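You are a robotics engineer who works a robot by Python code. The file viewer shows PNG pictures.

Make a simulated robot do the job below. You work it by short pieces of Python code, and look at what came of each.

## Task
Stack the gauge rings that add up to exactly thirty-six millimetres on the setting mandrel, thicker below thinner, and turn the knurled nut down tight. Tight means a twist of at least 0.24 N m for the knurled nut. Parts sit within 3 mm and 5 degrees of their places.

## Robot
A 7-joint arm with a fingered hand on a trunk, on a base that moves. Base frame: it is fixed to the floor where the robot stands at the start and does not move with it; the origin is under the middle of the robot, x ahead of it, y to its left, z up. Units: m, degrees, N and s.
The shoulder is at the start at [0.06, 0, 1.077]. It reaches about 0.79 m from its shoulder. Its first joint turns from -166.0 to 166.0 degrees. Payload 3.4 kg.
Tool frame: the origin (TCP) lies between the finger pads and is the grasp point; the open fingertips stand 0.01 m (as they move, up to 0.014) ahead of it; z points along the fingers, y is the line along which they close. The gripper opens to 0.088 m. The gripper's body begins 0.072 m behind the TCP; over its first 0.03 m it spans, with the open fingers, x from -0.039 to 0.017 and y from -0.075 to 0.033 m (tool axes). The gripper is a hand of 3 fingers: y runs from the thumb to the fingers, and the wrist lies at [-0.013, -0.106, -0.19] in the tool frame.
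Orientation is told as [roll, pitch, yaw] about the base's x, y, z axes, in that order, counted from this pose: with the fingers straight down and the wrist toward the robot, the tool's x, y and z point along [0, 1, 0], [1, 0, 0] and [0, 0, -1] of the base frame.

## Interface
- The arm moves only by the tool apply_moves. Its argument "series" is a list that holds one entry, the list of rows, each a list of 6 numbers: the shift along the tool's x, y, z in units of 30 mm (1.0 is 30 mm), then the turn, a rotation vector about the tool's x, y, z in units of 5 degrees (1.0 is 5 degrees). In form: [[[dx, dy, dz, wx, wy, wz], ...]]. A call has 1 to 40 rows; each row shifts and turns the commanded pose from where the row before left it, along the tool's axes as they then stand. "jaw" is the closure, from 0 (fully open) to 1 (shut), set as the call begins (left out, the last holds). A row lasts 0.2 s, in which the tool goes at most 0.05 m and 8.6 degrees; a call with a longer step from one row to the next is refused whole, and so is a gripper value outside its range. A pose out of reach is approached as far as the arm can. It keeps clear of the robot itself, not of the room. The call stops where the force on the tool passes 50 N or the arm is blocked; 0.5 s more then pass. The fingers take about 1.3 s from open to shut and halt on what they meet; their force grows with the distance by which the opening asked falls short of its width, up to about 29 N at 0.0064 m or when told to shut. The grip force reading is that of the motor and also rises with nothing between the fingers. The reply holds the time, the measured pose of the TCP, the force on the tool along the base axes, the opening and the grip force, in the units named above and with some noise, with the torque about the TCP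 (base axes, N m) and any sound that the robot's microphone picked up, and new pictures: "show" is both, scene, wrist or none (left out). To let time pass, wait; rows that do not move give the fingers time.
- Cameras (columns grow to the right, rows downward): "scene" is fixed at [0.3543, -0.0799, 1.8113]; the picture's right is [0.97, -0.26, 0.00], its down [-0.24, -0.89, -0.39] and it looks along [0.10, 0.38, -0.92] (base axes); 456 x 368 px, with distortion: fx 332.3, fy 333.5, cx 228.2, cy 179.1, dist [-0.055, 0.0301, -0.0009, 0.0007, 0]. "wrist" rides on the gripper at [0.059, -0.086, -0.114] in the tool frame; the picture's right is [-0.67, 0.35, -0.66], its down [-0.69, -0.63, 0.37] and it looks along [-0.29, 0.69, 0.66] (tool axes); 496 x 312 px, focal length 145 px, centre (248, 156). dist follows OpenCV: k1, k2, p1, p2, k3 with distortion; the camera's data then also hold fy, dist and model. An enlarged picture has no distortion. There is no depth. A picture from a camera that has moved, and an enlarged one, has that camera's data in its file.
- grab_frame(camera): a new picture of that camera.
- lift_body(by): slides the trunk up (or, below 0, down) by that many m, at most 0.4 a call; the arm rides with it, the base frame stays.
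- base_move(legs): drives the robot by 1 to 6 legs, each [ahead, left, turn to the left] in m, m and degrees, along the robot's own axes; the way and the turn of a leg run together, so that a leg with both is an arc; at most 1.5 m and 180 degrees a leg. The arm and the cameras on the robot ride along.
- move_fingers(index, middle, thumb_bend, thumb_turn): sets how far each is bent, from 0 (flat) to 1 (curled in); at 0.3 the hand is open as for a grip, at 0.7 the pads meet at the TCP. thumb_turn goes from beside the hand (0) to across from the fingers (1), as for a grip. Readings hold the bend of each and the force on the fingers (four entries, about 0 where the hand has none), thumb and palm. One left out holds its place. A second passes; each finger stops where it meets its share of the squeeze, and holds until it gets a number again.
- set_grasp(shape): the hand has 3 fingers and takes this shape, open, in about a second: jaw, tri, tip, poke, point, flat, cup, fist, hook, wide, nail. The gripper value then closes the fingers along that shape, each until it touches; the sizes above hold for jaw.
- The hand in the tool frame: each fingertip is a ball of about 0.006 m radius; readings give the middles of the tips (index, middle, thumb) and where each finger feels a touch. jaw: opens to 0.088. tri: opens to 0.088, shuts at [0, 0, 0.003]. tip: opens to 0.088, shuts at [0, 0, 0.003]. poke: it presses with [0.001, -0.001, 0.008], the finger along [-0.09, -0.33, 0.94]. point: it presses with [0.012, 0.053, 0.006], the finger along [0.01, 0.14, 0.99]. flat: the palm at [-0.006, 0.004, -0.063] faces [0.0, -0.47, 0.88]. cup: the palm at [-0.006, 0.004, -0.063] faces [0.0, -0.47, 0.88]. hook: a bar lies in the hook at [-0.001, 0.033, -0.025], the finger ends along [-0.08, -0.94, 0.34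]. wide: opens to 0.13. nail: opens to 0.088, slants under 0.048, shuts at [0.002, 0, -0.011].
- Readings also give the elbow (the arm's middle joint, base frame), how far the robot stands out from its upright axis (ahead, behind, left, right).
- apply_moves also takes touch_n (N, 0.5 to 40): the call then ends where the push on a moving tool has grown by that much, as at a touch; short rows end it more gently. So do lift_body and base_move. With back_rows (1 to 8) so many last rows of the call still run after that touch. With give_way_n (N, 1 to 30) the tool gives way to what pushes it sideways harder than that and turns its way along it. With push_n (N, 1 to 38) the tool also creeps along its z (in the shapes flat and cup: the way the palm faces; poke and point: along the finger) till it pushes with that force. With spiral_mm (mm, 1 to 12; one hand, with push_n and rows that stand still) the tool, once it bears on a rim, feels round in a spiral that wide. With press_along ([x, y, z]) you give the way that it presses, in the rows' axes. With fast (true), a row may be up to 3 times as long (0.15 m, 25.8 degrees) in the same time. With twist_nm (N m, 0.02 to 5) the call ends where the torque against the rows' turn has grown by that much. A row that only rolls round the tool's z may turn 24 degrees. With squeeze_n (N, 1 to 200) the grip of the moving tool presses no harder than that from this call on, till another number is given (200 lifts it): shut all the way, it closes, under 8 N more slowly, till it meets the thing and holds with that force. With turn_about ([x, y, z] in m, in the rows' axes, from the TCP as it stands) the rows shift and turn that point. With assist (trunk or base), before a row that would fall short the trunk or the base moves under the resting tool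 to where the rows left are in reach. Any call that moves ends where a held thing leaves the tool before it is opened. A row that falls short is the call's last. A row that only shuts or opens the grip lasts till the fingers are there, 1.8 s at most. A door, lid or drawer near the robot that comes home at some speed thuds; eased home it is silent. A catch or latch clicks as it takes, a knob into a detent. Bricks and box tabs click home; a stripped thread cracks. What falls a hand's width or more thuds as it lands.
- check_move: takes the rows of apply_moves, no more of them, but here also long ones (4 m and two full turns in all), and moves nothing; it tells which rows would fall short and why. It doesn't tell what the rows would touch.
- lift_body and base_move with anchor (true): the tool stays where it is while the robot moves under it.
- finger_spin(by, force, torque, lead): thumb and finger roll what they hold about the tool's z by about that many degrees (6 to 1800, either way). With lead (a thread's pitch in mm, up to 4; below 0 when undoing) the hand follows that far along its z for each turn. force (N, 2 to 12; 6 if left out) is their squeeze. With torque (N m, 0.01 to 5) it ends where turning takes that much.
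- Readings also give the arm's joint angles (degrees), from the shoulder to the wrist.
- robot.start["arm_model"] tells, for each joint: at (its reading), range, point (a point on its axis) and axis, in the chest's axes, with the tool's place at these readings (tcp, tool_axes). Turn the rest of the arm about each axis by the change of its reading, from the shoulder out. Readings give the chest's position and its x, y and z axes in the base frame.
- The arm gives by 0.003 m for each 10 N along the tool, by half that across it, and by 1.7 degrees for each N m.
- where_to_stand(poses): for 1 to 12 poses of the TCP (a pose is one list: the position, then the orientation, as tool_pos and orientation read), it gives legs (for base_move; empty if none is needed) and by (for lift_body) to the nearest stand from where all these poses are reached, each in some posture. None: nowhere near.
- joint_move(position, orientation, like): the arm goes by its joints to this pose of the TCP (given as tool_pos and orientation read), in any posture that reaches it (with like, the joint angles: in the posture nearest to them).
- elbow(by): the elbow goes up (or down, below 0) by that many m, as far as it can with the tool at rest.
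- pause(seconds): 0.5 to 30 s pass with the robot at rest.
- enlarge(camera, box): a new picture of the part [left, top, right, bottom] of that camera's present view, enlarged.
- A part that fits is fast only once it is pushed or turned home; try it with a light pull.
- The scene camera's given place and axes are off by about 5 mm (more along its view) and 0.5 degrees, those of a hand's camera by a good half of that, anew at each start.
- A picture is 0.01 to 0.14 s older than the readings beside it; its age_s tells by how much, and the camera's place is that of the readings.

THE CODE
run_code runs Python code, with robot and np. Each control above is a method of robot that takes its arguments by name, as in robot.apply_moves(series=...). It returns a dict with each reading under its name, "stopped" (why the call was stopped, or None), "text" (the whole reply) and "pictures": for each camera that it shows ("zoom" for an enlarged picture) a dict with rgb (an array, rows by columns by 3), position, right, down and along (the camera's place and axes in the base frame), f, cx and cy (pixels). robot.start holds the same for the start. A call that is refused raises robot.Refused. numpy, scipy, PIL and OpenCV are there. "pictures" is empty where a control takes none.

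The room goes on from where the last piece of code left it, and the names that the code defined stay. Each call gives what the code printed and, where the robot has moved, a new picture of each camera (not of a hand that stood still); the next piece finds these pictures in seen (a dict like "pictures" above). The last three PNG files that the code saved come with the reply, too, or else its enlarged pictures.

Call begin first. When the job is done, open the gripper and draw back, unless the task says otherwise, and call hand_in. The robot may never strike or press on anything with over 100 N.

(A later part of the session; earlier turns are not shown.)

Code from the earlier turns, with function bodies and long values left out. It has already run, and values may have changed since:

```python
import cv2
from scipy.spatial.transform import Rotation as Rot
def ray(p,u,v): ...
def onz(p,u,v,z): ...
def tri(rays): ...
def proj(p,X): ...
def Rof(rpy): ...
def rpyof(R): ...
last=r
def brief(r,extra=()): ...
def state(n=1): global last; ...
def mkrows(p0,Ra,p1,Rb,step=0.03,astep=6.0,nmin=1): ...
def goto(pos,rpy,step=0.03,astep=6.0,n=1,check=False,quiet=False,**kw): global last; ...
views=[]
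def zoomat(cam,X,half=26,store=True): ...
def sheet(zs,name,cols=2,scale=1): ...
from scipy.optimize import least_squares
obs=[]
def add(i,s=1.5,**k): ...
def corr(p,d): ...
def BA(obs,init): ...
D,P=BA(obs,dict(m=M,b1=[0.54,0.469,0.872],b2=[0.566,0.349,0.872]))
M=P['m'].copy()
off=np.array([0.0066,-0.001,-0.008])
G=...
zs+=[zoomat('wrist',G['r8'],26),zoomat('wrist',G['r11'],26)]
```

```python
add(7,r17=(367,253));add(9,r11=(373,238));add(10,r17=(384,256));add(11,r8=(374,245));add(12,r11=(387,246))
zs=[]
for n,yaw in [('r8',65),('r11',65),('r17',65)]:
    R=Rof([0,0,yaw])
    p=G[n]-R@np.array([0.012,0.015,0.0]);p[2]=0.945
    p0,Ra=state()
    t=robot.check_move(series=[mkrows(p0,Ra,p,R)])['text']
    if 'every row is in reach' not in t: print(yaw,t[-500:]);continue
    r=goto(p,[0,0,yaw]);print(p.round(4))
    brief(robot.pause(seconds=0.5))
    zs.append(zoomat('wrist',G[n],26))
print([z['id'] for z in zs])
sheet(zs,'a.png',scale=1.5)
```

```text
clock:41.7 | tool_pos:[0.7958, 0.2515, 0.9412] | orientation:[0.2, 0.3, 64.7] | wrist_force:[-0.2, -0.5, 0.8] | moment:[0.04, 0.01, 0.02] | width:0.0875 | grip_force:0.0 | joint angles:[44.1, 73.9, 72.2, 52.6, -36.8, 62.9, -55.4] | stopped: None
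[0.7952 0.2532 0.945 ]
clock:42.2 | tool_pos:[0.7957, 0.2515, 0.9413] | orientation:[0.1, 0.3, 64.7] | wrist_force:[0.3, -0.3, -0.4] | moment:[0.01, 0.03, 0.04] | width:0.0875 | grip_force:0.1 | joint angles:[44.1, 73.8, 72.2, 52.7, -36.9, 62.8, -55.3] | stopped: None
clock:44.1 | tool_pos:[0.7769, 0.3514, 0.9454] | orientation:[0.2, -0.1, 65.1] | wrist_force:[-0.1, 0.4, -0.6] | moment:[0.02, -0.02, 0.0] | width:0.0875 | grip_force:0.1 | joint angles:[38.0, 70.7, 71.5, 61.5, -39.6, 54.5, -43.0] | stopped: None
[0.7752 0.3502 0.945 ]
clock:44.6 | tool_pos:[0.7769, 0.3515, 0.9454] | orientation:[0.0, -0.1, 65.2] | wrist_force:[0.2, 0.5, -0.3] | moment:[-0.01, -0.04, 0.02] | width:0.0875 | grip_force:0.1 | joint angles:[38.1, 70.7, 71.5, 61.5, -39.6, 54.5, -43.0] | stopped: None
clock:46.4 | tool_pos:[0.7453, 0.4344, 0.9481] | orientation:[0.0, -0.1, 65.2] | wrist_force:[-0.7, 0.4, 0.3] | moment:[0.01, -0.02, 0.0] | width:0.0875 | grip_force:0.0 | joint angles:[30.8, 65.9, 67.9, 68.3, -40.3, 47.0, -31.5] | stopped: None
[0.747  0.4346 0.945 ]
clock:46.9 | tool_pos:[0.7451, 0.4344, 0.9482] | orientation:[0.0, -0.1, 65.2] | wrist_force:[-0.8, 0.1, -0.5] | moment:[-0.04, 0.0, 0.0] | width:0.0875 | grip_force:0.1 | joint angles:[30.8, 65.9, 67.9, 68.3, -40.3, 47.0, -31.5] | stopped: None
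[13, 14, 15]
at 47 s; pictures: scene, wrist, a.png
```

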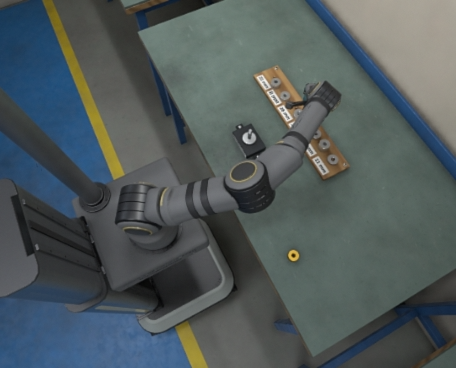

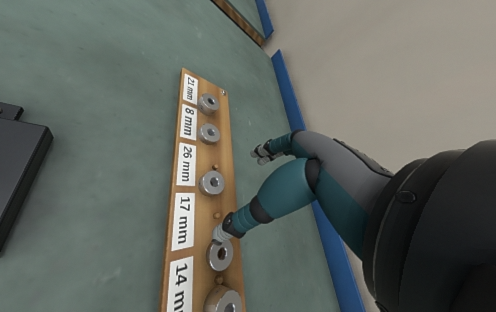

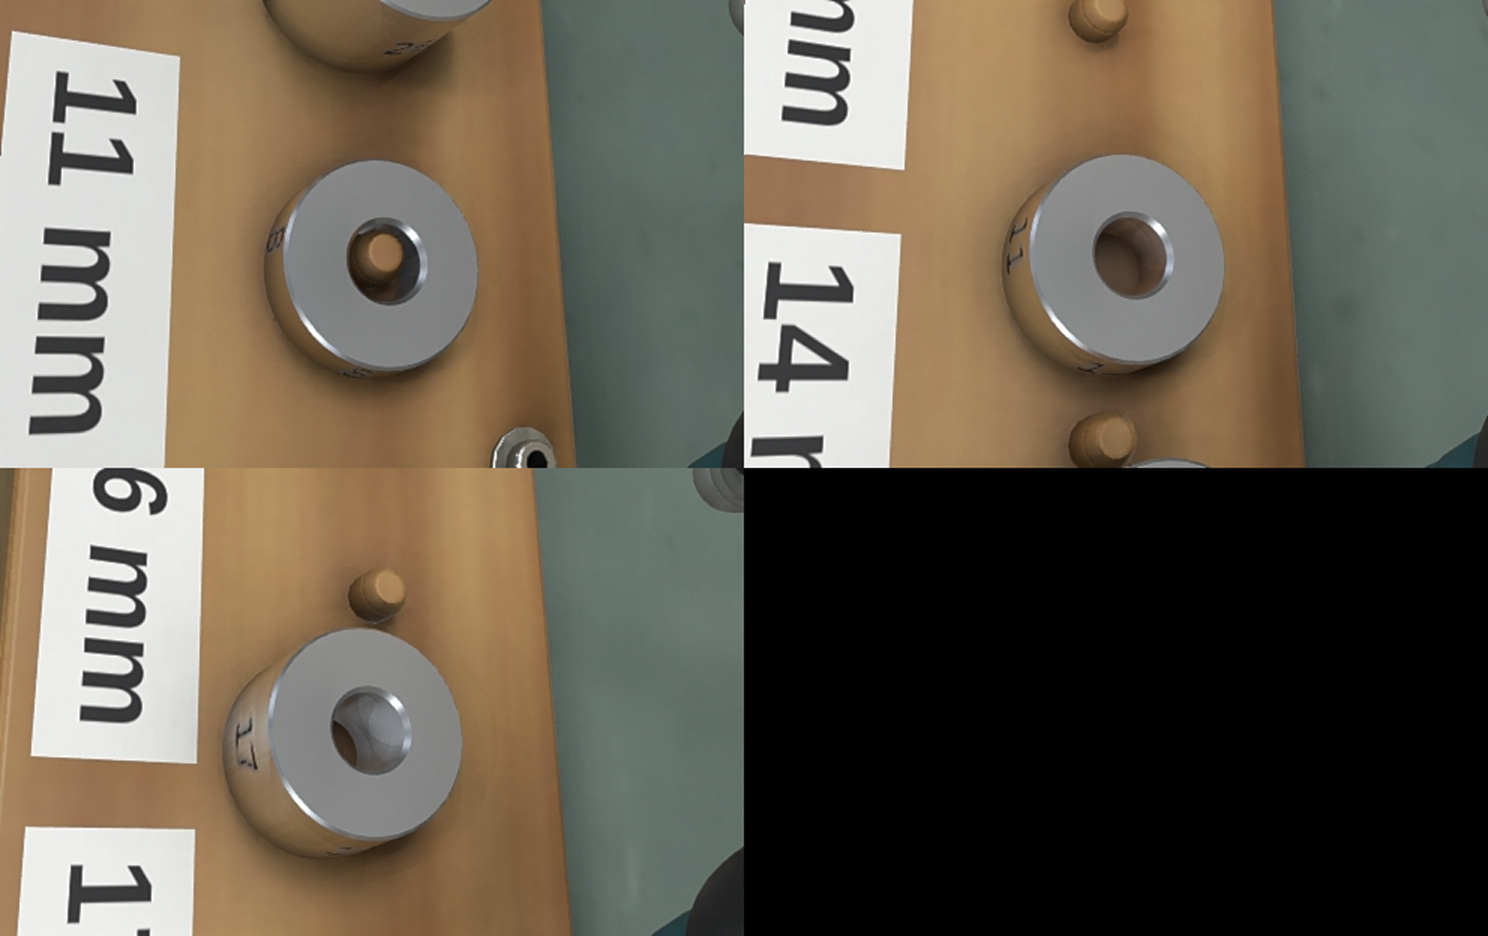

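```python
add(13,r8=(387,261));add(14,r11=(390,255));add(15,r17=(371,262))
D,P=BA(obs,{**P,**G})
r=goto([0.72,0.44,0.98],[0,0,12])
def toolpose(r): return np.array(r['tool_pos']),Rof(r['orientation'])
def ztool(X,half=26):
    p,R=toolpose(last);return zoomat('wrist',p+R@np.array(X),half)
def mark(z,pts,rad=None):
    im=z['rgb'].copy();q=corr(z,D) if z['cam']=='wrist' else z
    for X in pts:
        u,v=proj(q,X);rr=2 if rad is None else rad*q['f']/((X-q['position'])@q['along'])
        cv2.circle(im,(int(u*16),int(v*16)),int(rr*16),(255,0,0),1,cv2.LINE_AA,4)
    return im
ims=[]
for sh in ['jaw','tip','nail']:
    robot.set_grasp(shape=sh)
    last=robot.apply_moves(series=[[[0]*6]*3],jaw=0.6);brief(last,['fingertips','bend'])
    z=ztool([0,0,0],36);p,R=toolpose(last)
    ims+=[z['rgb'],mark(z,[p+R@t for t in last['fingertips']],0.006)]
sheet(ims,'a.png',scale=1.5)
```

```text
d [ 0.17 -1.95  1.13] [ 0.31 -0.05 -0.21] sd [2.03 1.24 2.02]
res [-0.7 -0.2 -0.3 -0.8 -0.2 -0.4 -1.6  0.  -2.6  0.1 -1.2 -1.7 -0.8 -1.2
  1.   1.9  1.1  1.6  0.9  1.   1.  -0.1  1.4 -0.2  0.6  0.2  1.4  1.6
  0.3  1.3  0.4  2.  -0.1 -1.6  0.4 -2.  -0.2  0.5  0.4 -0.6 -0.5  0.3
 -2.1  2.1  1.3 -1.9  1.7 -0.8 -2.1  0.3 -1.5 -0.6  2.7  0.3]
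b1 [0.5479 0.4687 0.8642]
b2 [0.573  0.3485 0.8641]
m [0.5606 0.4084 0.9302]
r11 [0.7745 0.3701 0.8798]
r17 [0.7454 0.4537 0.8841]
r8 [0.7949 0.2721 0.8751]
clock:49.5 | tool_pos:[0.7192, 0.4411, 0.979] | orientation:[0.3, 0.2, 11.5] | wrist_force:[0.5, -0.1, -0.1] | moment:[0.0, -0.01, -0.03] | width:0.0875 | grip_force:0.0 | joint angles:[9.4, 33.9, 34.2, 88.5, -51.8, 34.9, 51.6] | stopped: None
clock:52.2 | tool_pos:[0.7191, 0.4414, 0.9789] | orientation:[0.3, 0.2, 11.6] | wrist_force:[0.4, -0.3, 0.4] | moment:[-0.01, 0.01, 0.02] | width:0.034 | grip_force:0.1 | joint angles:[9.4, 33.9, 34.2, 88.5, -51.8, 35.0, 51.4] | fingertips:[[0.0052, 0.0237, 0.0035], [-0.0095, 0.0238, 0.0027], [-0.0003, -0.0238, 0.0033]] | bend:[0.54, 0.54, 0.55, 1.0] | stopped: None
clock:55.1 | tool_pos:[0.719, 0.4414, 0.9789] | orientation:[0.3, 0.2, 11.6] | wrist_force:[-0.1, 0.0, -0.3] | moment:[0.02, 0.04, 0.01] | width:0.0349 | grip_force:0.0 | joint angles:[9.4, 33.9, 34.2, 88.5, -51.8, 35.0, 51.4] | fingertips:[[0.0007, 0.0238, 0.0031], [-0.008, -0.0025, -0.0398], [-0.0002, -0.0239, 0.0026]] | bend:[0.54, 0.93, 0.55, 1.0] | stopped: None
clock:58.0 | tool_pos:[0.7191, 0.4414, 0.9789] | orientation:[0.3, 0.2, 11.6] | wrist_force:[-0.6, 0.9, -0.2] | moment:[-0.01, 0.01, -0.03] | width:0.0358 | grip_force:0.1 | joint angles:[9.4, 33.9, 34.2, 88.5, -51.8, 35.0, 51.4] | fingertips:[[0.0005, 0.0229, -0.0109], [-0.0079, -0.0026, -0.0392], [0.0004, -0.0244, -0.0117]] | bend:[0.63, 0.93, 0.42, 1.0] | stopped: None
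at 58 s; pictures: scene, wrist, a.png
```

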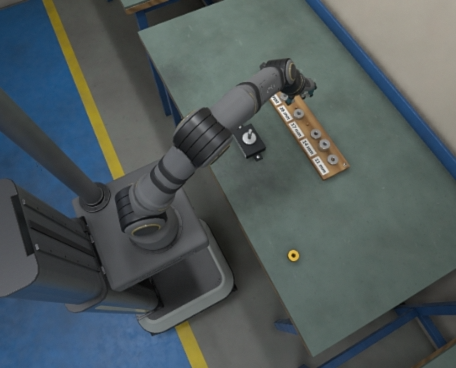

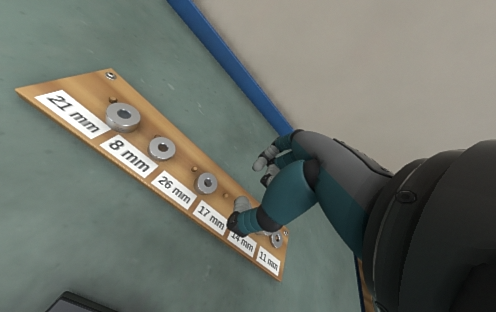

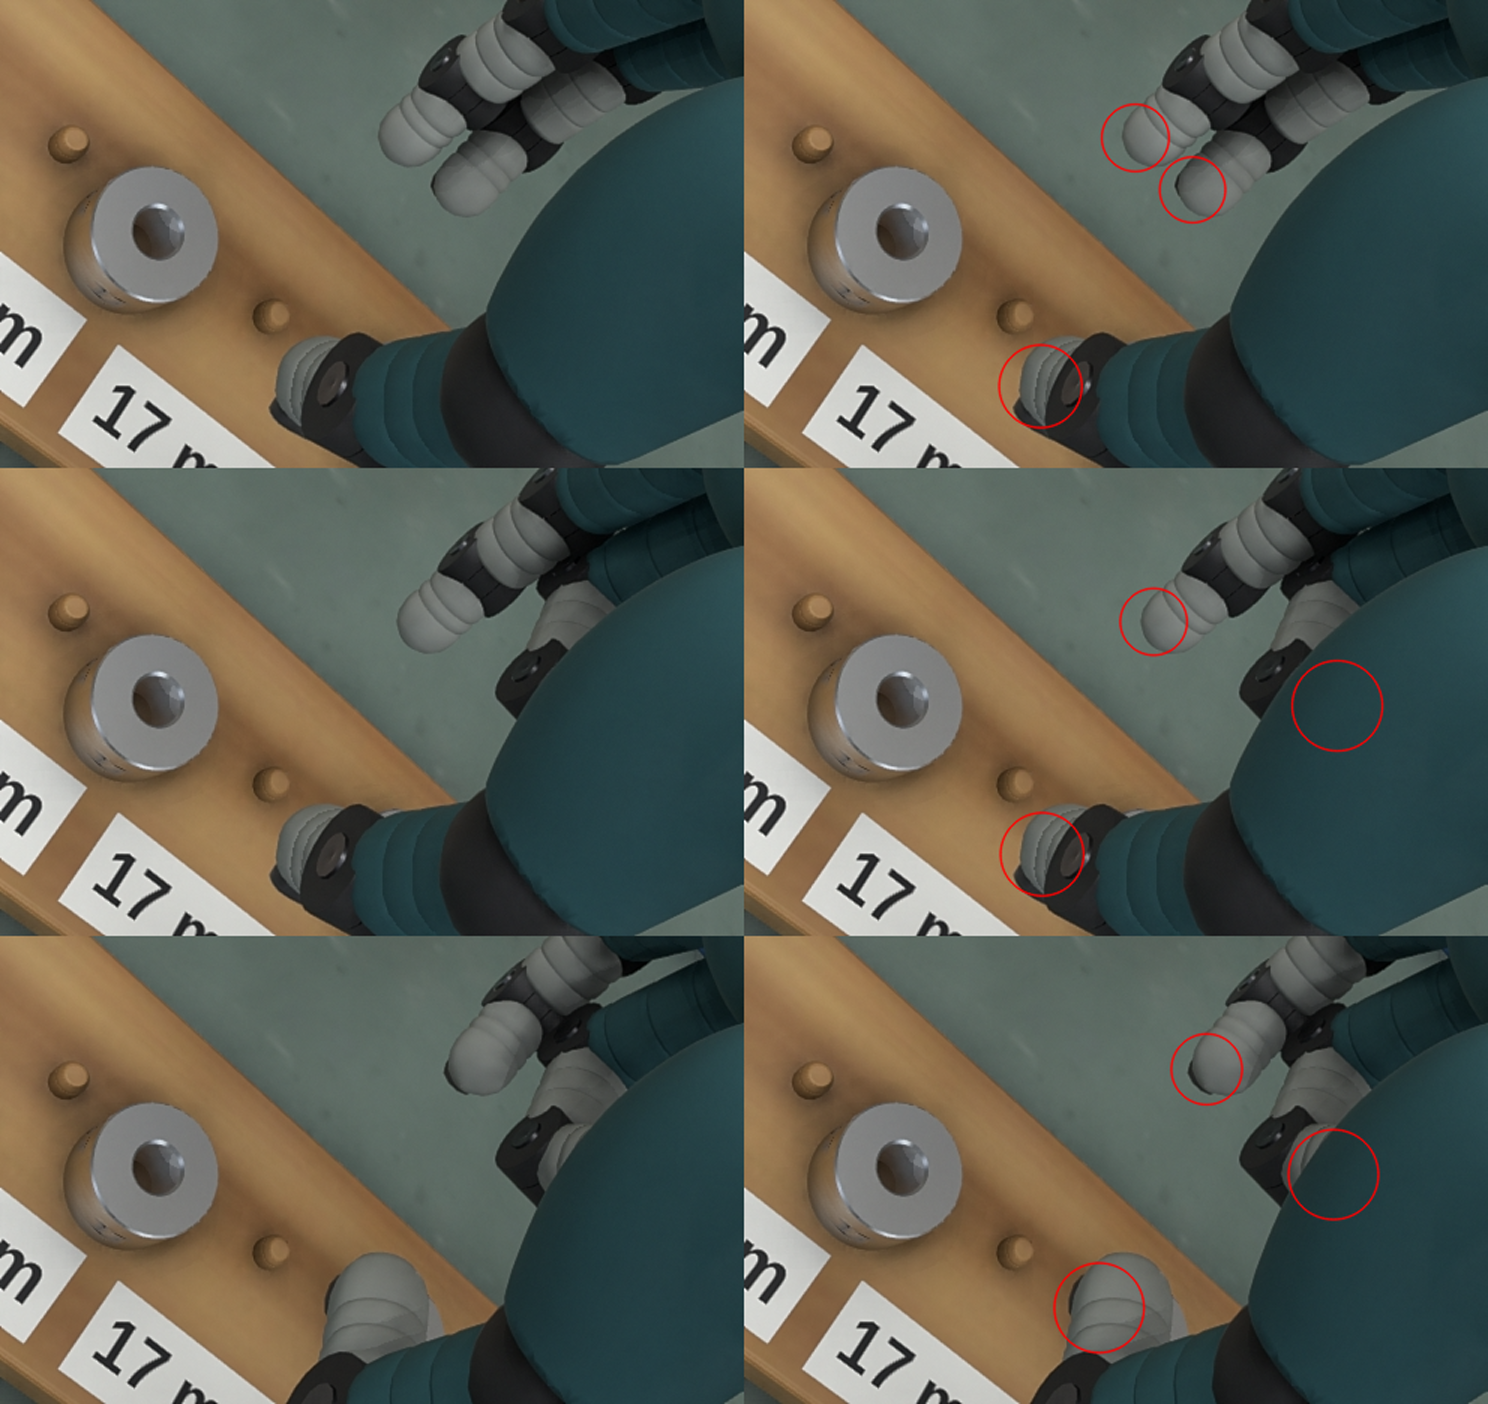

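```python
print(len(views))
tobs=[]
def addt(i,k,u,v,s=1.5):
    z=views[i];X=z['tool_pos']+Rof(z['rpy'])@np.array(z['tips'][k]);tobs.append((i,X,(u+.5)/s-.5,(v+.5)/s-.5))
addt(16,0,409,136);addt(16,1,463,186);addt(17,0,428,155);addt(18,0,478,127);addt(18,2,378,363)
def BA(obs,init,wt=0.6):
    names=sorted({o[1] for o in obs})
    def res(x):
        d=x[:6];out=[]
        for i,n,u,v in obs:
            k=names.index(n);out+=list(proj(corr(views[i],d),x[6+3*k:9+3*k])-[u,v])
        for i,X,u,v in tobs: out+=list(wt*(proj(corr(views[i],d),X)-[u,v]))
        return np.array(out+list(d[:3]/0.003)+list(d[3:]/np.radians(0.3)))
    s=least_squares(res,np.concatenate([np.zeros(6)]+[init[n] for n in names]),x_scale=1e-3)
    cov=np.linalg.inv(s.jac.T@s.jac)
    print('d',(s.x[:3]*1000).round(2),np.degrees(s.x[3:6]).round(2),'sd',(np.sqrt(np.diag(cov))[:3]*1000).round(2))
    print('res',s.fun[:-6].round(1))
    P={n:s.x[6+3*k:9+3*k] for k,n in enumerate(names)}
    for n in P: print(n,P[n].round(4))
    return s.x[:6],P
D,P=BA(obs,P)
def circ(c,r,n=72,R=np.eye(3)):
    a=np.linspace(0,2*np.pi,n);return np.array(c)+(R@np.array([r*np.cos(a),r*np.sin(a),0*a])).T
def draw(z,curves,s=1.5,im=None,col=(255,0,0)):
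    q=corr(z,D) if z.get('cam')=='wrist' else z
    if im is None: im=cv2.resize(z['rgb'],None,fx=s,fy=s,interpolation=cv2.INTER_CUBIC)
    for c in curves:
        uv=np.array([(proj(q,X)+.5)*s-.5 for X in c])
        cv2.polylines(im,[(uv*16).astype(np.int32)],False,col,1,cv2.LINE_AA,4)
    return im
ims=[]
for i,n,t in [(15,'r17',.017),(14,'r11',.011),(13,'r8',.008)]:
    ims.append(draw(views[i],[circ(P[n],.015),circ(P[n],.006),circ(P[n]-[0,0,t],.015)]))
ims.append(draw(views[4],[circ(P['m'],.004),circ(P['m']-[0,0,.046],.02),circ(P['m']-[0,0,.046],.005)]))
sheet(ims,'a.png')
```

```text
19
d [-3.25 -0.98  3.17] [ 0.26  0.14 -0.32] sd [0.47 0.42 0.52]
res [-0.9 -0.4 -0.7 -1.1 -0.6 -0.5 -1.6  0.1 -2.6  0.1 -0.8 -1.5 -0.8 -1.1
  1.4  2.3  0.9  1.7  1.   1.1  1.1  0.1  1.5 -0.2  0.6  0.3  1.5  1.9
  0.5  1.2  0.5  2.  -0.1 -1.1  0.4 -2.  -0.1  0.4  0.1 -0.3 -0.8  0.7
 -1.8  2.2  1.1 -1.6  2.  -0.8 -1.8  0.3 -1.4 -1.   2.9 -0.1 -0.9 -1.6
  0.4 -0.5 -1.2 -2.7  0.8  0.1 -0.8  2.1]
b1 [0.5479 0.4688 0.8601]
b2 [0.573  0.3484 0.8602]
m [0.5607 0.4084 0.9261]
r11 [0.7743 0.3703 0.8758]
r17 [0.7451 0.4539 0.8802]
r8 [0.7948 0.2723 0.871 ]
at 58 s; pictures: a.png
```

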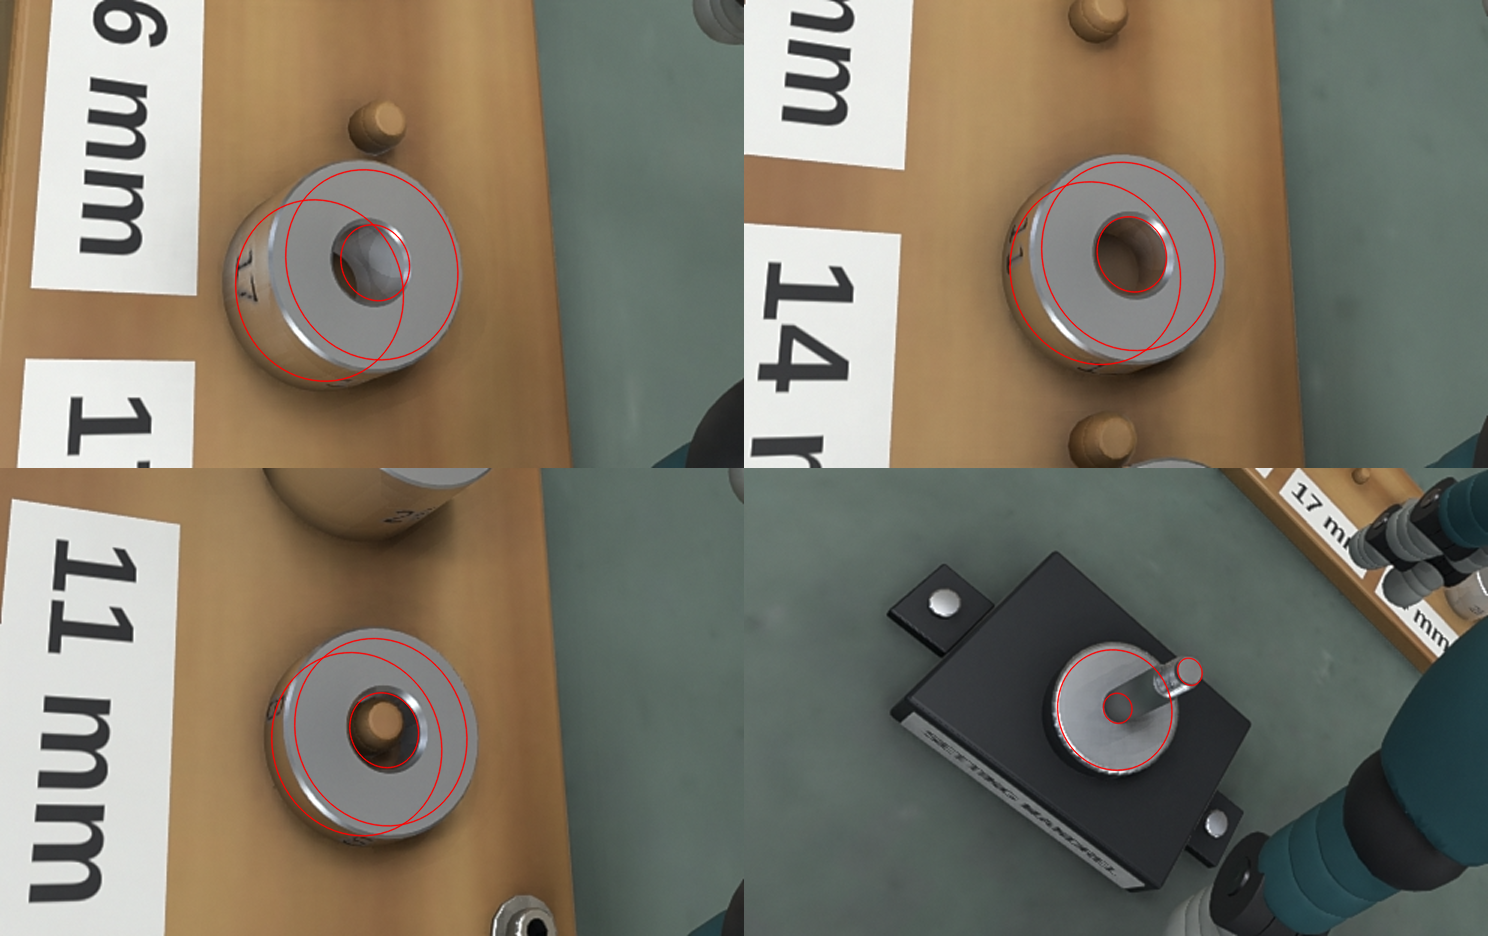

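```python
M=P['m'].copy()
def fine(pos,rpy,tol=0.0004,atol=0.25,it=5,quiet=False,**kw):
    global last
    for k in range(it):
        p0,Ra=state()
        e=np.array(pos)-p0;ea=np.degrees(Rot.from_matrix(Ra.T@Rof(rpy)).magnitude())
        if np.linalg.norm(e)<tol and ea<atol: break
        last=robot.apply_moves(series=[mkrows(p0,Ra,pos,Rof(rpy),0.01,4)+[[0]*6]],**kw)
        if last['stopped']: break
    if not quiet: print('it',k,'err mm',((np.array(last['tool_pos'])-pos)*1000).round(1),end=' ');brief(last)
    return last
robot.set_grasp(shape='jaw')
robot.apply_moves(series=[[[0]*6]*3],jaw=0.4)
YAW=12;R=Rof([0,0,YAW])
def grasp_xy(c,z,yaw=12,ox=-0.0015):
    p=np.array(c)-Rof([0,0,yaw])@np.array([ox,0,0]);p[2]=z;return p
pg=grasp_xy(P['r17'],0.90)
goto(pg+[0,0,0.01],[0,0,YAW])
fine(pg,[0,0,YAW])
z=zoomat('wrist',P['r17'],36);p,R=toolpose(last)
im=draw(z,[circ(P['r17'],.0168),circ(P['r17'],.007)])
zz=zoomat('scene',P['r17'],26)
sheet([im,cv2.resize(zz['rgb'],None,fx=1.25,fy=1.25)],'a.png')
```

```text
clock:62.2 | tool_pos:[0.7453, 0.4549, 0.9084] | orientation:[-0.1, -0.3, 12.0] | wrist_force:[0.5, -0.1, -0.1] | moment:[-0.02, 0.0, 0.0] | width:0.0539 | grip_force:0.0 | joint angles:[3.5, 45.9, 28.3, 81.9, -61.1, 30.2, 58.4] | stopped: None
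it 4 err mm [ 0.7 -0.  -1.2] clock:66.7 | tool_pos:[0.7455, 0.4553, 0.8988] | orientation:[-0.2, -0.3, 12.1] | wrist_force:[0.0, -0.3, -0.1] | moment:[0.0, -0.02, 0.01] | width:0.0539 | grip_force:0.1 | joint angles:[2.5, 46.8, 27.0, 81.9, -62.0, 29.2, 59.8] | stopped: None
at 67 s; pictures: scene, wrist, a.png
```

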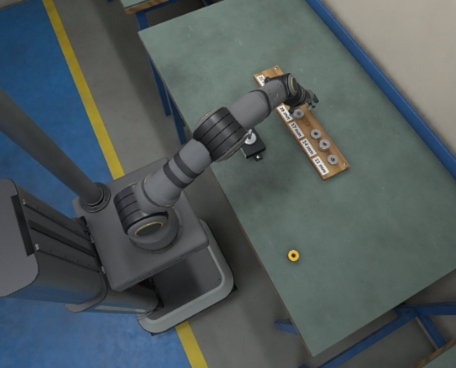

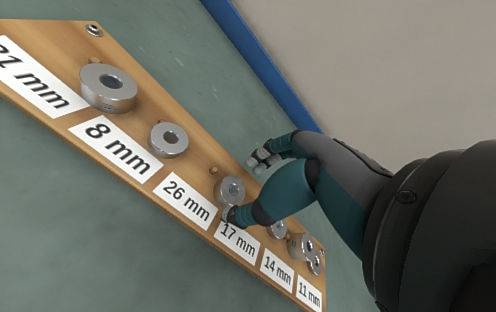

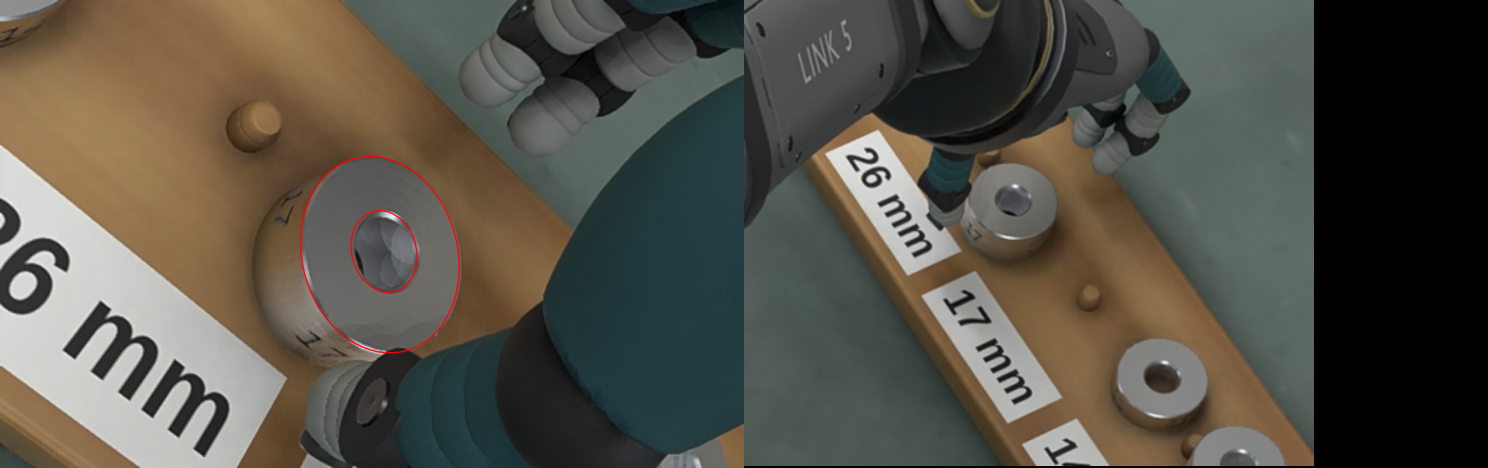

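```python
def rel(dw,n=1,hold=1,rot=(0,0,0),**kw):
    "shift in base axes"
    global last
    p,R=toolpose(last)
    row=[float(x) for x in list(R.T@np.array(dw)/n/0.03)+list(R.T@np.array(rot)/n/5)]
    last=robot.apply_moves(series=[[row]*n+[[0]*6]*hold],**kw);return last
r=rel([0,0,-0.018],n=4,touch_n=4);brief(r)
r=rel([0,0,-0.013],n=13,hold=0,touch_n=2.5);brief(r,['fingertips','finger forces'])
last=robot.pause(seconds=0.5);brief(last,['mean force','finger forces'])
```

```text
clock:68.0 | tool_pos:[0.7463, 0.455, 0.882] | orientation:[-0.3, -0.3, 12.1] | wrist_force:[0.6, -0.4, 0.2] | moment:[0.02, 0.01, 0.01] | width:0.0539 | grip_force:0.0 | joint angles:[1.1, 48.6, 24.8, 81.6, -63.7, 27.3, 62.0] | stopped: None
clock:70.9 | tool_pos:[0.7453, 0.4545, 0.8736] | orientation:[-0.3, -0.3, 12.1] | wrist_force:[-0.3, -0.2, 2.3] | moment:[-0.01, -0.06, -0.05] | width:0.0524 | grip_force:0.1 | joint angles:[0.3, 49.2, 23.6, 81.9, -64.7, 26.3, 63.6] | fingertips:[[0.0052, 0.0317, 0.0031], [-0.0086, 0.0311, 0.0025], [-0.0002, -0.0333, 0.0019]] | finger forces:[0.2, 0.9, 0.0, 0.1, 0.0, 0.0] | stopped: stopped in row 12: the force on the tool changed by as much as was asked; the commanded pose now lies on the row's line, as far along as the tool got
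clock:71.4 | tool_pos:[0.7459, 0.4548, 0.8738] | orientation:[-0.1, -0.3, 12.1] | wrist_force:[0.7, -0.5, 1.2] | moment:[-0.02, 0.01, 0.01] | width:0.0536 | grip_force:0.0 | joint angles:[0.2, 49.3, 23.5, 81.7, -64.7, 26.3, 63.6] | mean force:[-0.54, 0.22, 0.97] | finger forces:[0.0, 0.2, 0.1, 0.1, 1.1, 0.0] | stopped: None
at 71 s; pictures: scene, wrist
```

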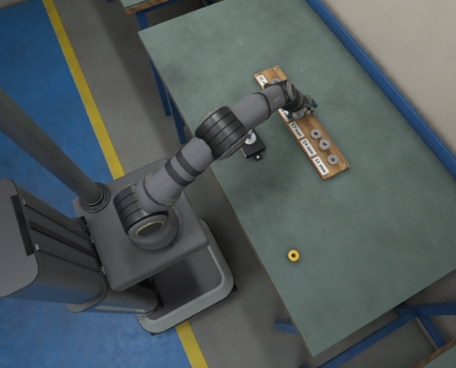

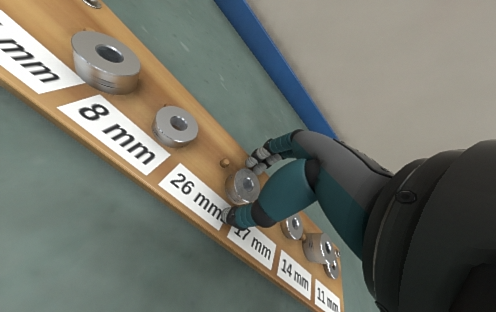

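```python
r=rel([-0.0007,0.0003,0.004],n=2,hold=2);brief(r)
last=robot.apply_moves(series=[[[0]*6]*8],jaw=1.0,squeeze_n=16);brief(last,['fingertips','finger forces','mean force'])
print(last['text'])
z=zoomat('wrist',P['r17'],36)
im=draw(z,[circ(P['r17'],.0168),circ(P['r17'],.007)])
zz=zoomat('scene',P['r17'],26)
sheet([im,cv2.resize(zz['rgb'],None,fx=1.25,fy=1.25)],'a.png')
```

```text
clock:72.7 | tool_pos:[0.7455, 0.4551, 0.8764] | orientation:[-0.2, -0.3, 12.1] | wrist_force:[0.3, 0.1, 0.5] | moment:[0.0, -0.01, 0.0] | width:0.0552 | grip_force:0.0 | joint angles:[0.3, 49.0, 23.9, 81.7, -64.3, 26.7, 63.1] | stopped: None
clock:76.0 | tool_pos:[0.7455, 0.4552, 0.8761] | orientation:[-0.2, -0.3, 12.1] | wrist_force:[0.1, -0.6, -0.2] | moment:[0.01, 0.01, -0.01] | width:0.0245 | grip_force:16.2 | joint angles:[0.3, 49.0, 23.8, 81.7, -64.3, 26.6, 63.2] | fingertips:[[0.0053, 0.0171, 0.003], [-0.0101, 0.0171, 0.0027], [-0.0004, -0.0217, 0.0021]] | finger forces:[9.2, 5.6, 0.0, 0.0, 15.0, 0.0] | mean force:[-0.02, -0.07, -0.01] | stopped: None
clock: 76.0
tool_pos: [0.7455, 0.4552, 0.8761]
orientation: [-0.2, -0.3, 12.1]
wrist_force: [0.1, -0.6, -0.2]
mean force: [-0.02, -0.07, -0.01]
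moment: [0.01, 0.01, -0.01]
width: 0.0245
grip_force: 16.2
shape: jaw
bend: [0.61, 0.6, 0.55, 1.0]
finger forces: [9.2, 5.6, 0.0, 0.0, 15.0, 0.0]
fingertips: [[0.0053, 0.0171, 0.003], [-0.0101, 0.0171, 0.0027], [-0.0004, -0.0217, 0.0021]]
touch: [[0.0038, 0.0139, 0.0024], [-0.0078, 0.0141, 0.0032], [0.0004, -0.0185, 0.0026]]
joint angles: [0.3, 49.0, 23.8, 81.7, -64.3, 26.6, 63.2]
elbow: [0.4347, 0.251, 1.2272]
joints allow a turn about the tool's z of: [70.0, -80.0]
trunk travel left (down, up): [-0.55, 0.04]
robot x, y, heading: [0.164, 0.1793, 12.0]
stands out: [0.675, 0.25, 0.269, 0.281]
chest position: [0.1664, 0.1804, 1.0756]
chest axes: [[0.9769, 0.2135, -0.0002], [-0.2135, 0.9769, -0.0008], [0.0, 0.0008, 1.0]]
at 76 s; pictures: scene, wrist, a.png
```

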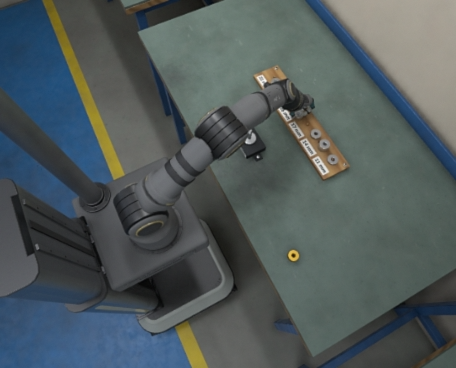

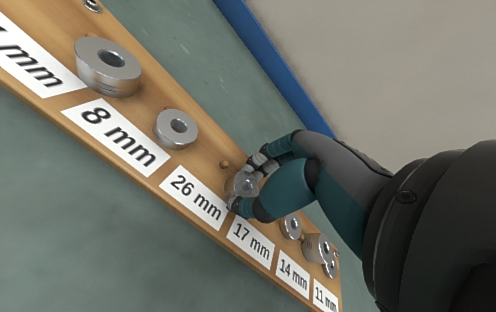

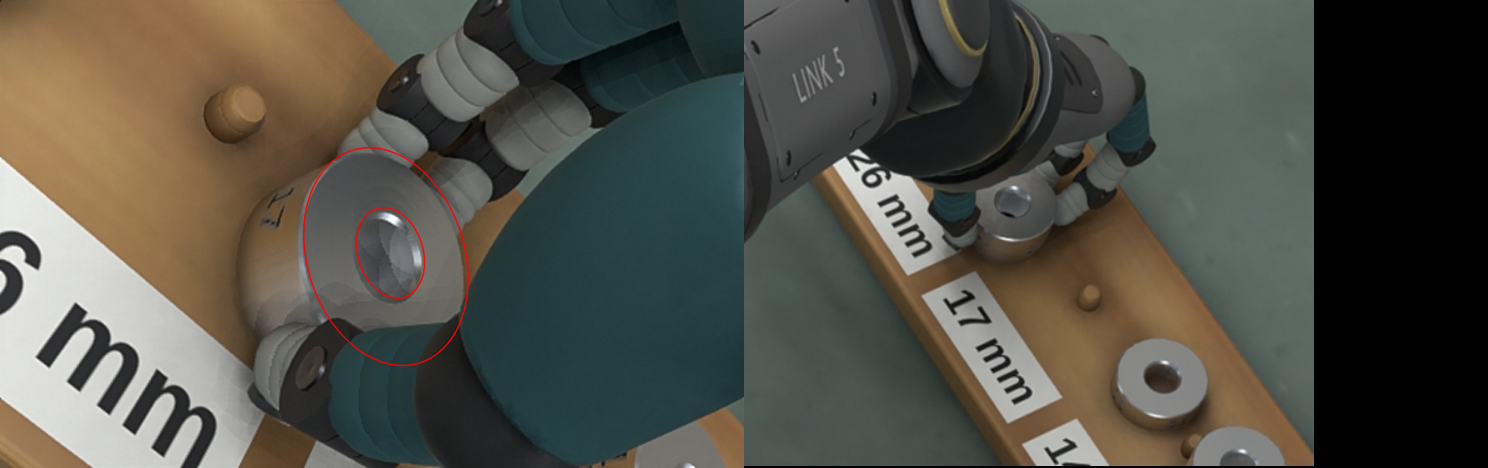

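```python
def ring_from_touch(r):
    T=np.array(r['touch']);A=np.c_[2*T[:,:2],np.ones(len(T))];s=np.linalg.lstsq(A,(T[:,:2]**2).sum(1),rcond=None)[0]
    return s[:2],np.sqrt(s[2]+s[0]**2+s[1]**2)
print(ring_from_touch(last))
p,R=toolpose(last);print('ring top in tool',R.T@(P['r17']-p))
r=rel([0,0,0.02],n=4);brief(r,['touch'])
r=rel([0,0,0.07],n=4);brief(r,['touch'])
r=goto([M[0],M[1],0.965],[0,0,12],step=0.02)
last=robot.pause(seconds=1);brief(last,['touch','mean force']);print(ring_from_touch(last))
zr=ztool([-0.002,-0.002,0.0],26)
p,R=toolpose(last)
c=np.array([-0.0023,-0.002,-0.0042])
im=draw(zr,[circ(p+R@c,.0168,R=R),circ(p+R@c,.007,R=R),circ(p+R@(c+[0,0,.017]),.0168,R=R)],s=2)
zm=zoomat('wrist',M,26)
im2=draw(zm,[circ(M,.004),circ(M-[0,0,.046],.022)],s=2)
sheet([im,im2],'a.png')
```

```text
(array([-0.00227312, -0.00184109]), np.float64(0.016872012177280283))
ring top in tool [-0.00124322 -0.00062704 -0.00411547]
clock:77.4 | tool_pos:[0.7451, 0.4544, 0.8985] | orientation:[-0.2, -0.3, 12.1] | wrist_force:[-0.2, 0.5, -0.8] | moment:[0.01, 0.0, 0.03] | width:0.0245 | grip_force:15.9 | joint angles:[1.9, 46.6, 26.0, 82.2, -61.6, 28.6, 59.9] | touch:[[0.0041, 0.0138, 0.0031], [-0.0078, 0.0139, 0.003], [-0.0003, -0.0179, 0.0016]] | stopped: None
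clock:78.6 | tool_pos:[0.7439, 0.4534, 0.9671] | orientation:[-0.2, -0.3, 12.1] | wrist_force:[0.3, -0.5, -1.0] | moment:[-0.05, 0.03, 0.0] | width:0.0245 | grip_force:15.6 | joint angles:[6.1, 40.7, 32.5, 79.9, -53.0, 36.3, 49.5] | touch:[[0.0039, 0.0139, 0.0035], [-0.0078, 0.0139, 0.003], [0.0003, -0.0183, 0.0014]] | stopped: None
clock:80.1 | tool_pos:[0.7108, 0.4451, 0.9669] | orientation:[-0.1, -0.5, 12.1] | wrist_force:[0.5, -0.9, 0.4] | moment:[0.05, 0.04, -0.01] | width:0.0044 | grip_force:0.1 | joint angles:[6.5, 32.6, 30.8, 91.8, -53.4, 31.9, 54.9] | stopped: stopped in row 4: the held thing left the tool; the commanded pose is now the measured one
clock:81.1 | tool_pos:[0.7105, 0.445, 0.9672] | orientation:[-0.2, -0.6, 12.1] | wrist_force:[0.7, -0.2, -0.4] | moment:[0.0, 0.03, -0.01] | width:0.0001 | grip_force:15.7 | joint angles:[6.4, 32.6, 30.7, 91.8, -53.5, 31.8, 55.0] | touch:None | mean force:[0.28, 0.1, 0.1] | stopped: None
Traceback (most recent call last):
  File "code19", line 10, in <module>
    last=robot.pause(seconds=1);brief(last,['touch','mean force']);print(ring_from_touch(last))
                                                                         ~~~~~~~~~~~~~~~^^^^^^
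  File "code19", line 3, in ring_from_touch
    T=np.array(r['touch']);A=np.c_[2*T[:,:2],np.ones(len(T))];s=np.linalg.lstsq(A,(T[:,:2]**2).sum(1),rcond=None)[0]
               ~^^^^^^^^^
KeyError: 'touch'
at 81 s; pictures: scene, wrist
```

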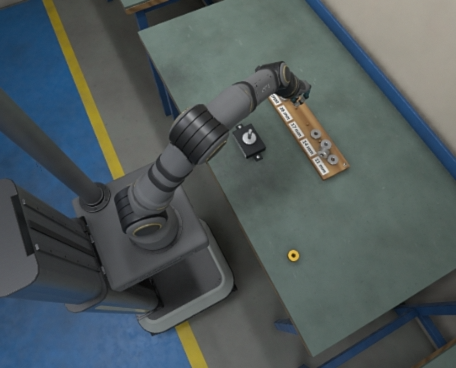

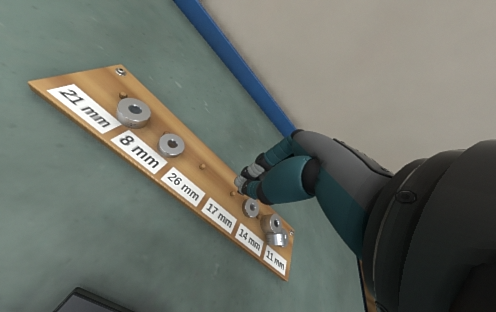

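```python
print(r['text'])
X=np.array([0.77,0.31,0.875])
z1=zoomat('scene',X,26);z2=zoomat('wrist',X,36)
z3=zoomat('scene',[0.75,0.42,0.87],70)
sheet([z1,z2,z3],'a.png',scale=1.5)
```

```text
clock: 80.1
tool_pos: [0.7108, 0.4451, 0.9669]
orientation: [-0.1, -0.5, 12.1]
wrist_force: [0.5, -0.9, 0.4]
moment: [0.05, 0.04, -0.01]
width: 0.0044
grip_force: 0.1
shape: jaw
bend: [0.67, 0.68, 0.67, 1.0]
finger forces: [0.0, 0.0, 0.0, 0.0, 0.0, 0.0]
fingertips: [[0.0051, 0.0081, 0.0037], [-0.009, 0.0083, 0.0039], [0.0004, -0.0099, 0.0031]]
joint angles: [6.5, 32.6, 30.8, 91.8, -53.4, 31.9, 54.9]
elbow: [0.3847, 0.226, 1.2793]
joints allow a turn about the tool's z of: [80.0, -100.0]
trunk travel left (down, up): [-0.55, 0.04]
robot x, y, heading: [0.164, 0.1793, 12.0]
stands out: [0.631, 0.25, 0.269, 0.281]
chest position: [0.1666, 0.1803, 1.0756]
chest axes: [[0.9769, 0.2135, -0.0004], [-0.2135, 0.9769, -0.0007], [0.0002, 0.0007, 1.0]]
stopped in row 4: the held thing left the tool; the commanded pose is now the measured one
at 82 s; pictures: a.png
```

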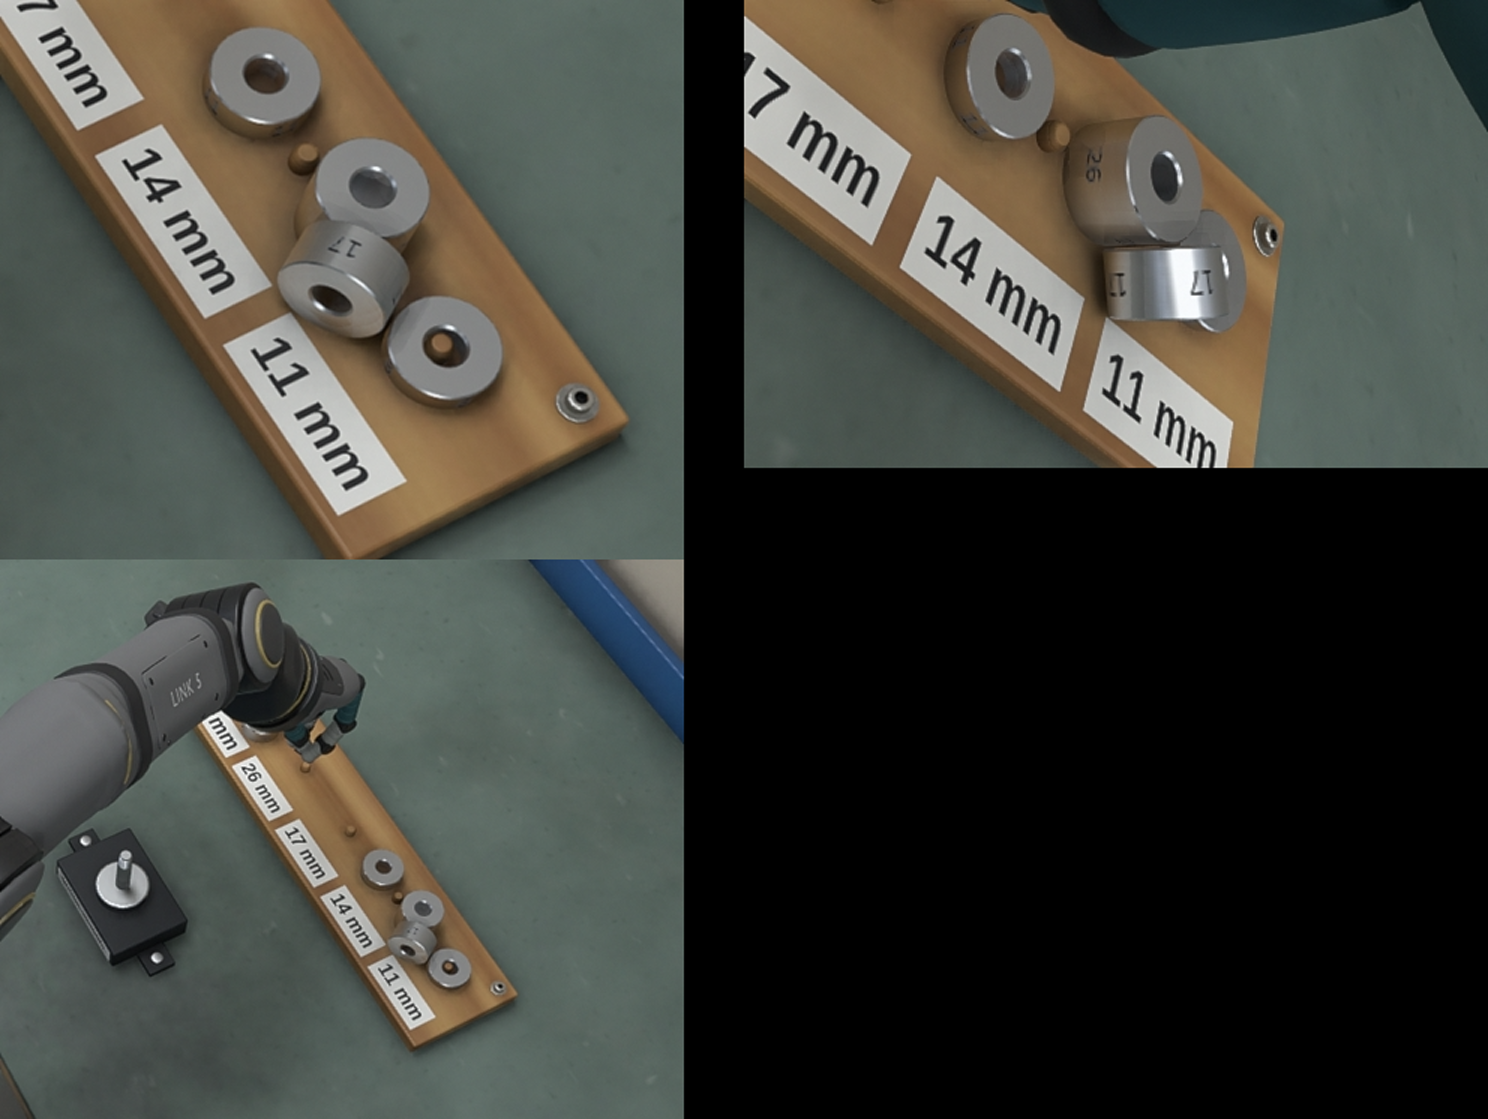

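```python
robot.apply_moves(series=[[[0]*6]*3],jaw=0.0)
Sdrop=z1
X=np.array([0.76,0.295,0.881])
zs=[]
for yaw in [12,-35,-70]:
    R=Rof([0,0,yaw])
    p=X-R@np.array([0.012,0.015,0.0]);p[2]=0.955
    p0,Ra=state()
    t=robot.check_move(series=[mkrows(p0,Ra,p,R)])['text']
    if 'every row is in reach' not in t: print(yaw,t[-500:]);continue
    r=goto(p,[0,0,yaw])
    last=robot.pause(seconds=0.5)
    zs.append(zoomat('wrist',X,30))
print([z['id'] for z in zs])
sheet(zs,'a.png',scale=1.5)
```

```text
clock:86.0 | tool_pos:[0.7484, 0.2797, 0.9556] | orientation:[0.0, -0.1, 12.1] | wrist_force:[-0.2, 0.4, -0.5] | moment:[-0.02, 0.0, -0.03] | width:0.0879 | grip_force:0.1 | joint angles:[37.2, 33.3, 40.4, 97.0, -42.6, 23.3, 26.0] | stopped: None
clock:89.1 | tool_pos:[0.7399, 0.2948, 0.9542] | orientation:[0.1, 0.1, -35.1] | wrist_force:[0.4, -0.4, 0.5] | moment:[0.01, 0.01, -0.01] | width:0.0879 | grip_force:0.1 | joint angles:[3.2, 32.3, 13.7, 90.3, -53.2, 47.5, 88.2] | stopped: None
clock:91.9 | tool_pos:[0.7442, 0.3041, 0.9544] | orientation:[0.1, 0.0, -70.2] | wrist_force:[0.2, 0.2, -0.9] | moment:[0.0, 0.0, -0.01] | width:0.0879 | grip_force:0.0 | joint angles:[-6.3, 47.3, 8.6, 64.7, -44.5, 77.0, 108.8] | stopped: None
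[26, 27, 28]
at 92 s; pictures: scene, wrist, a.png
```

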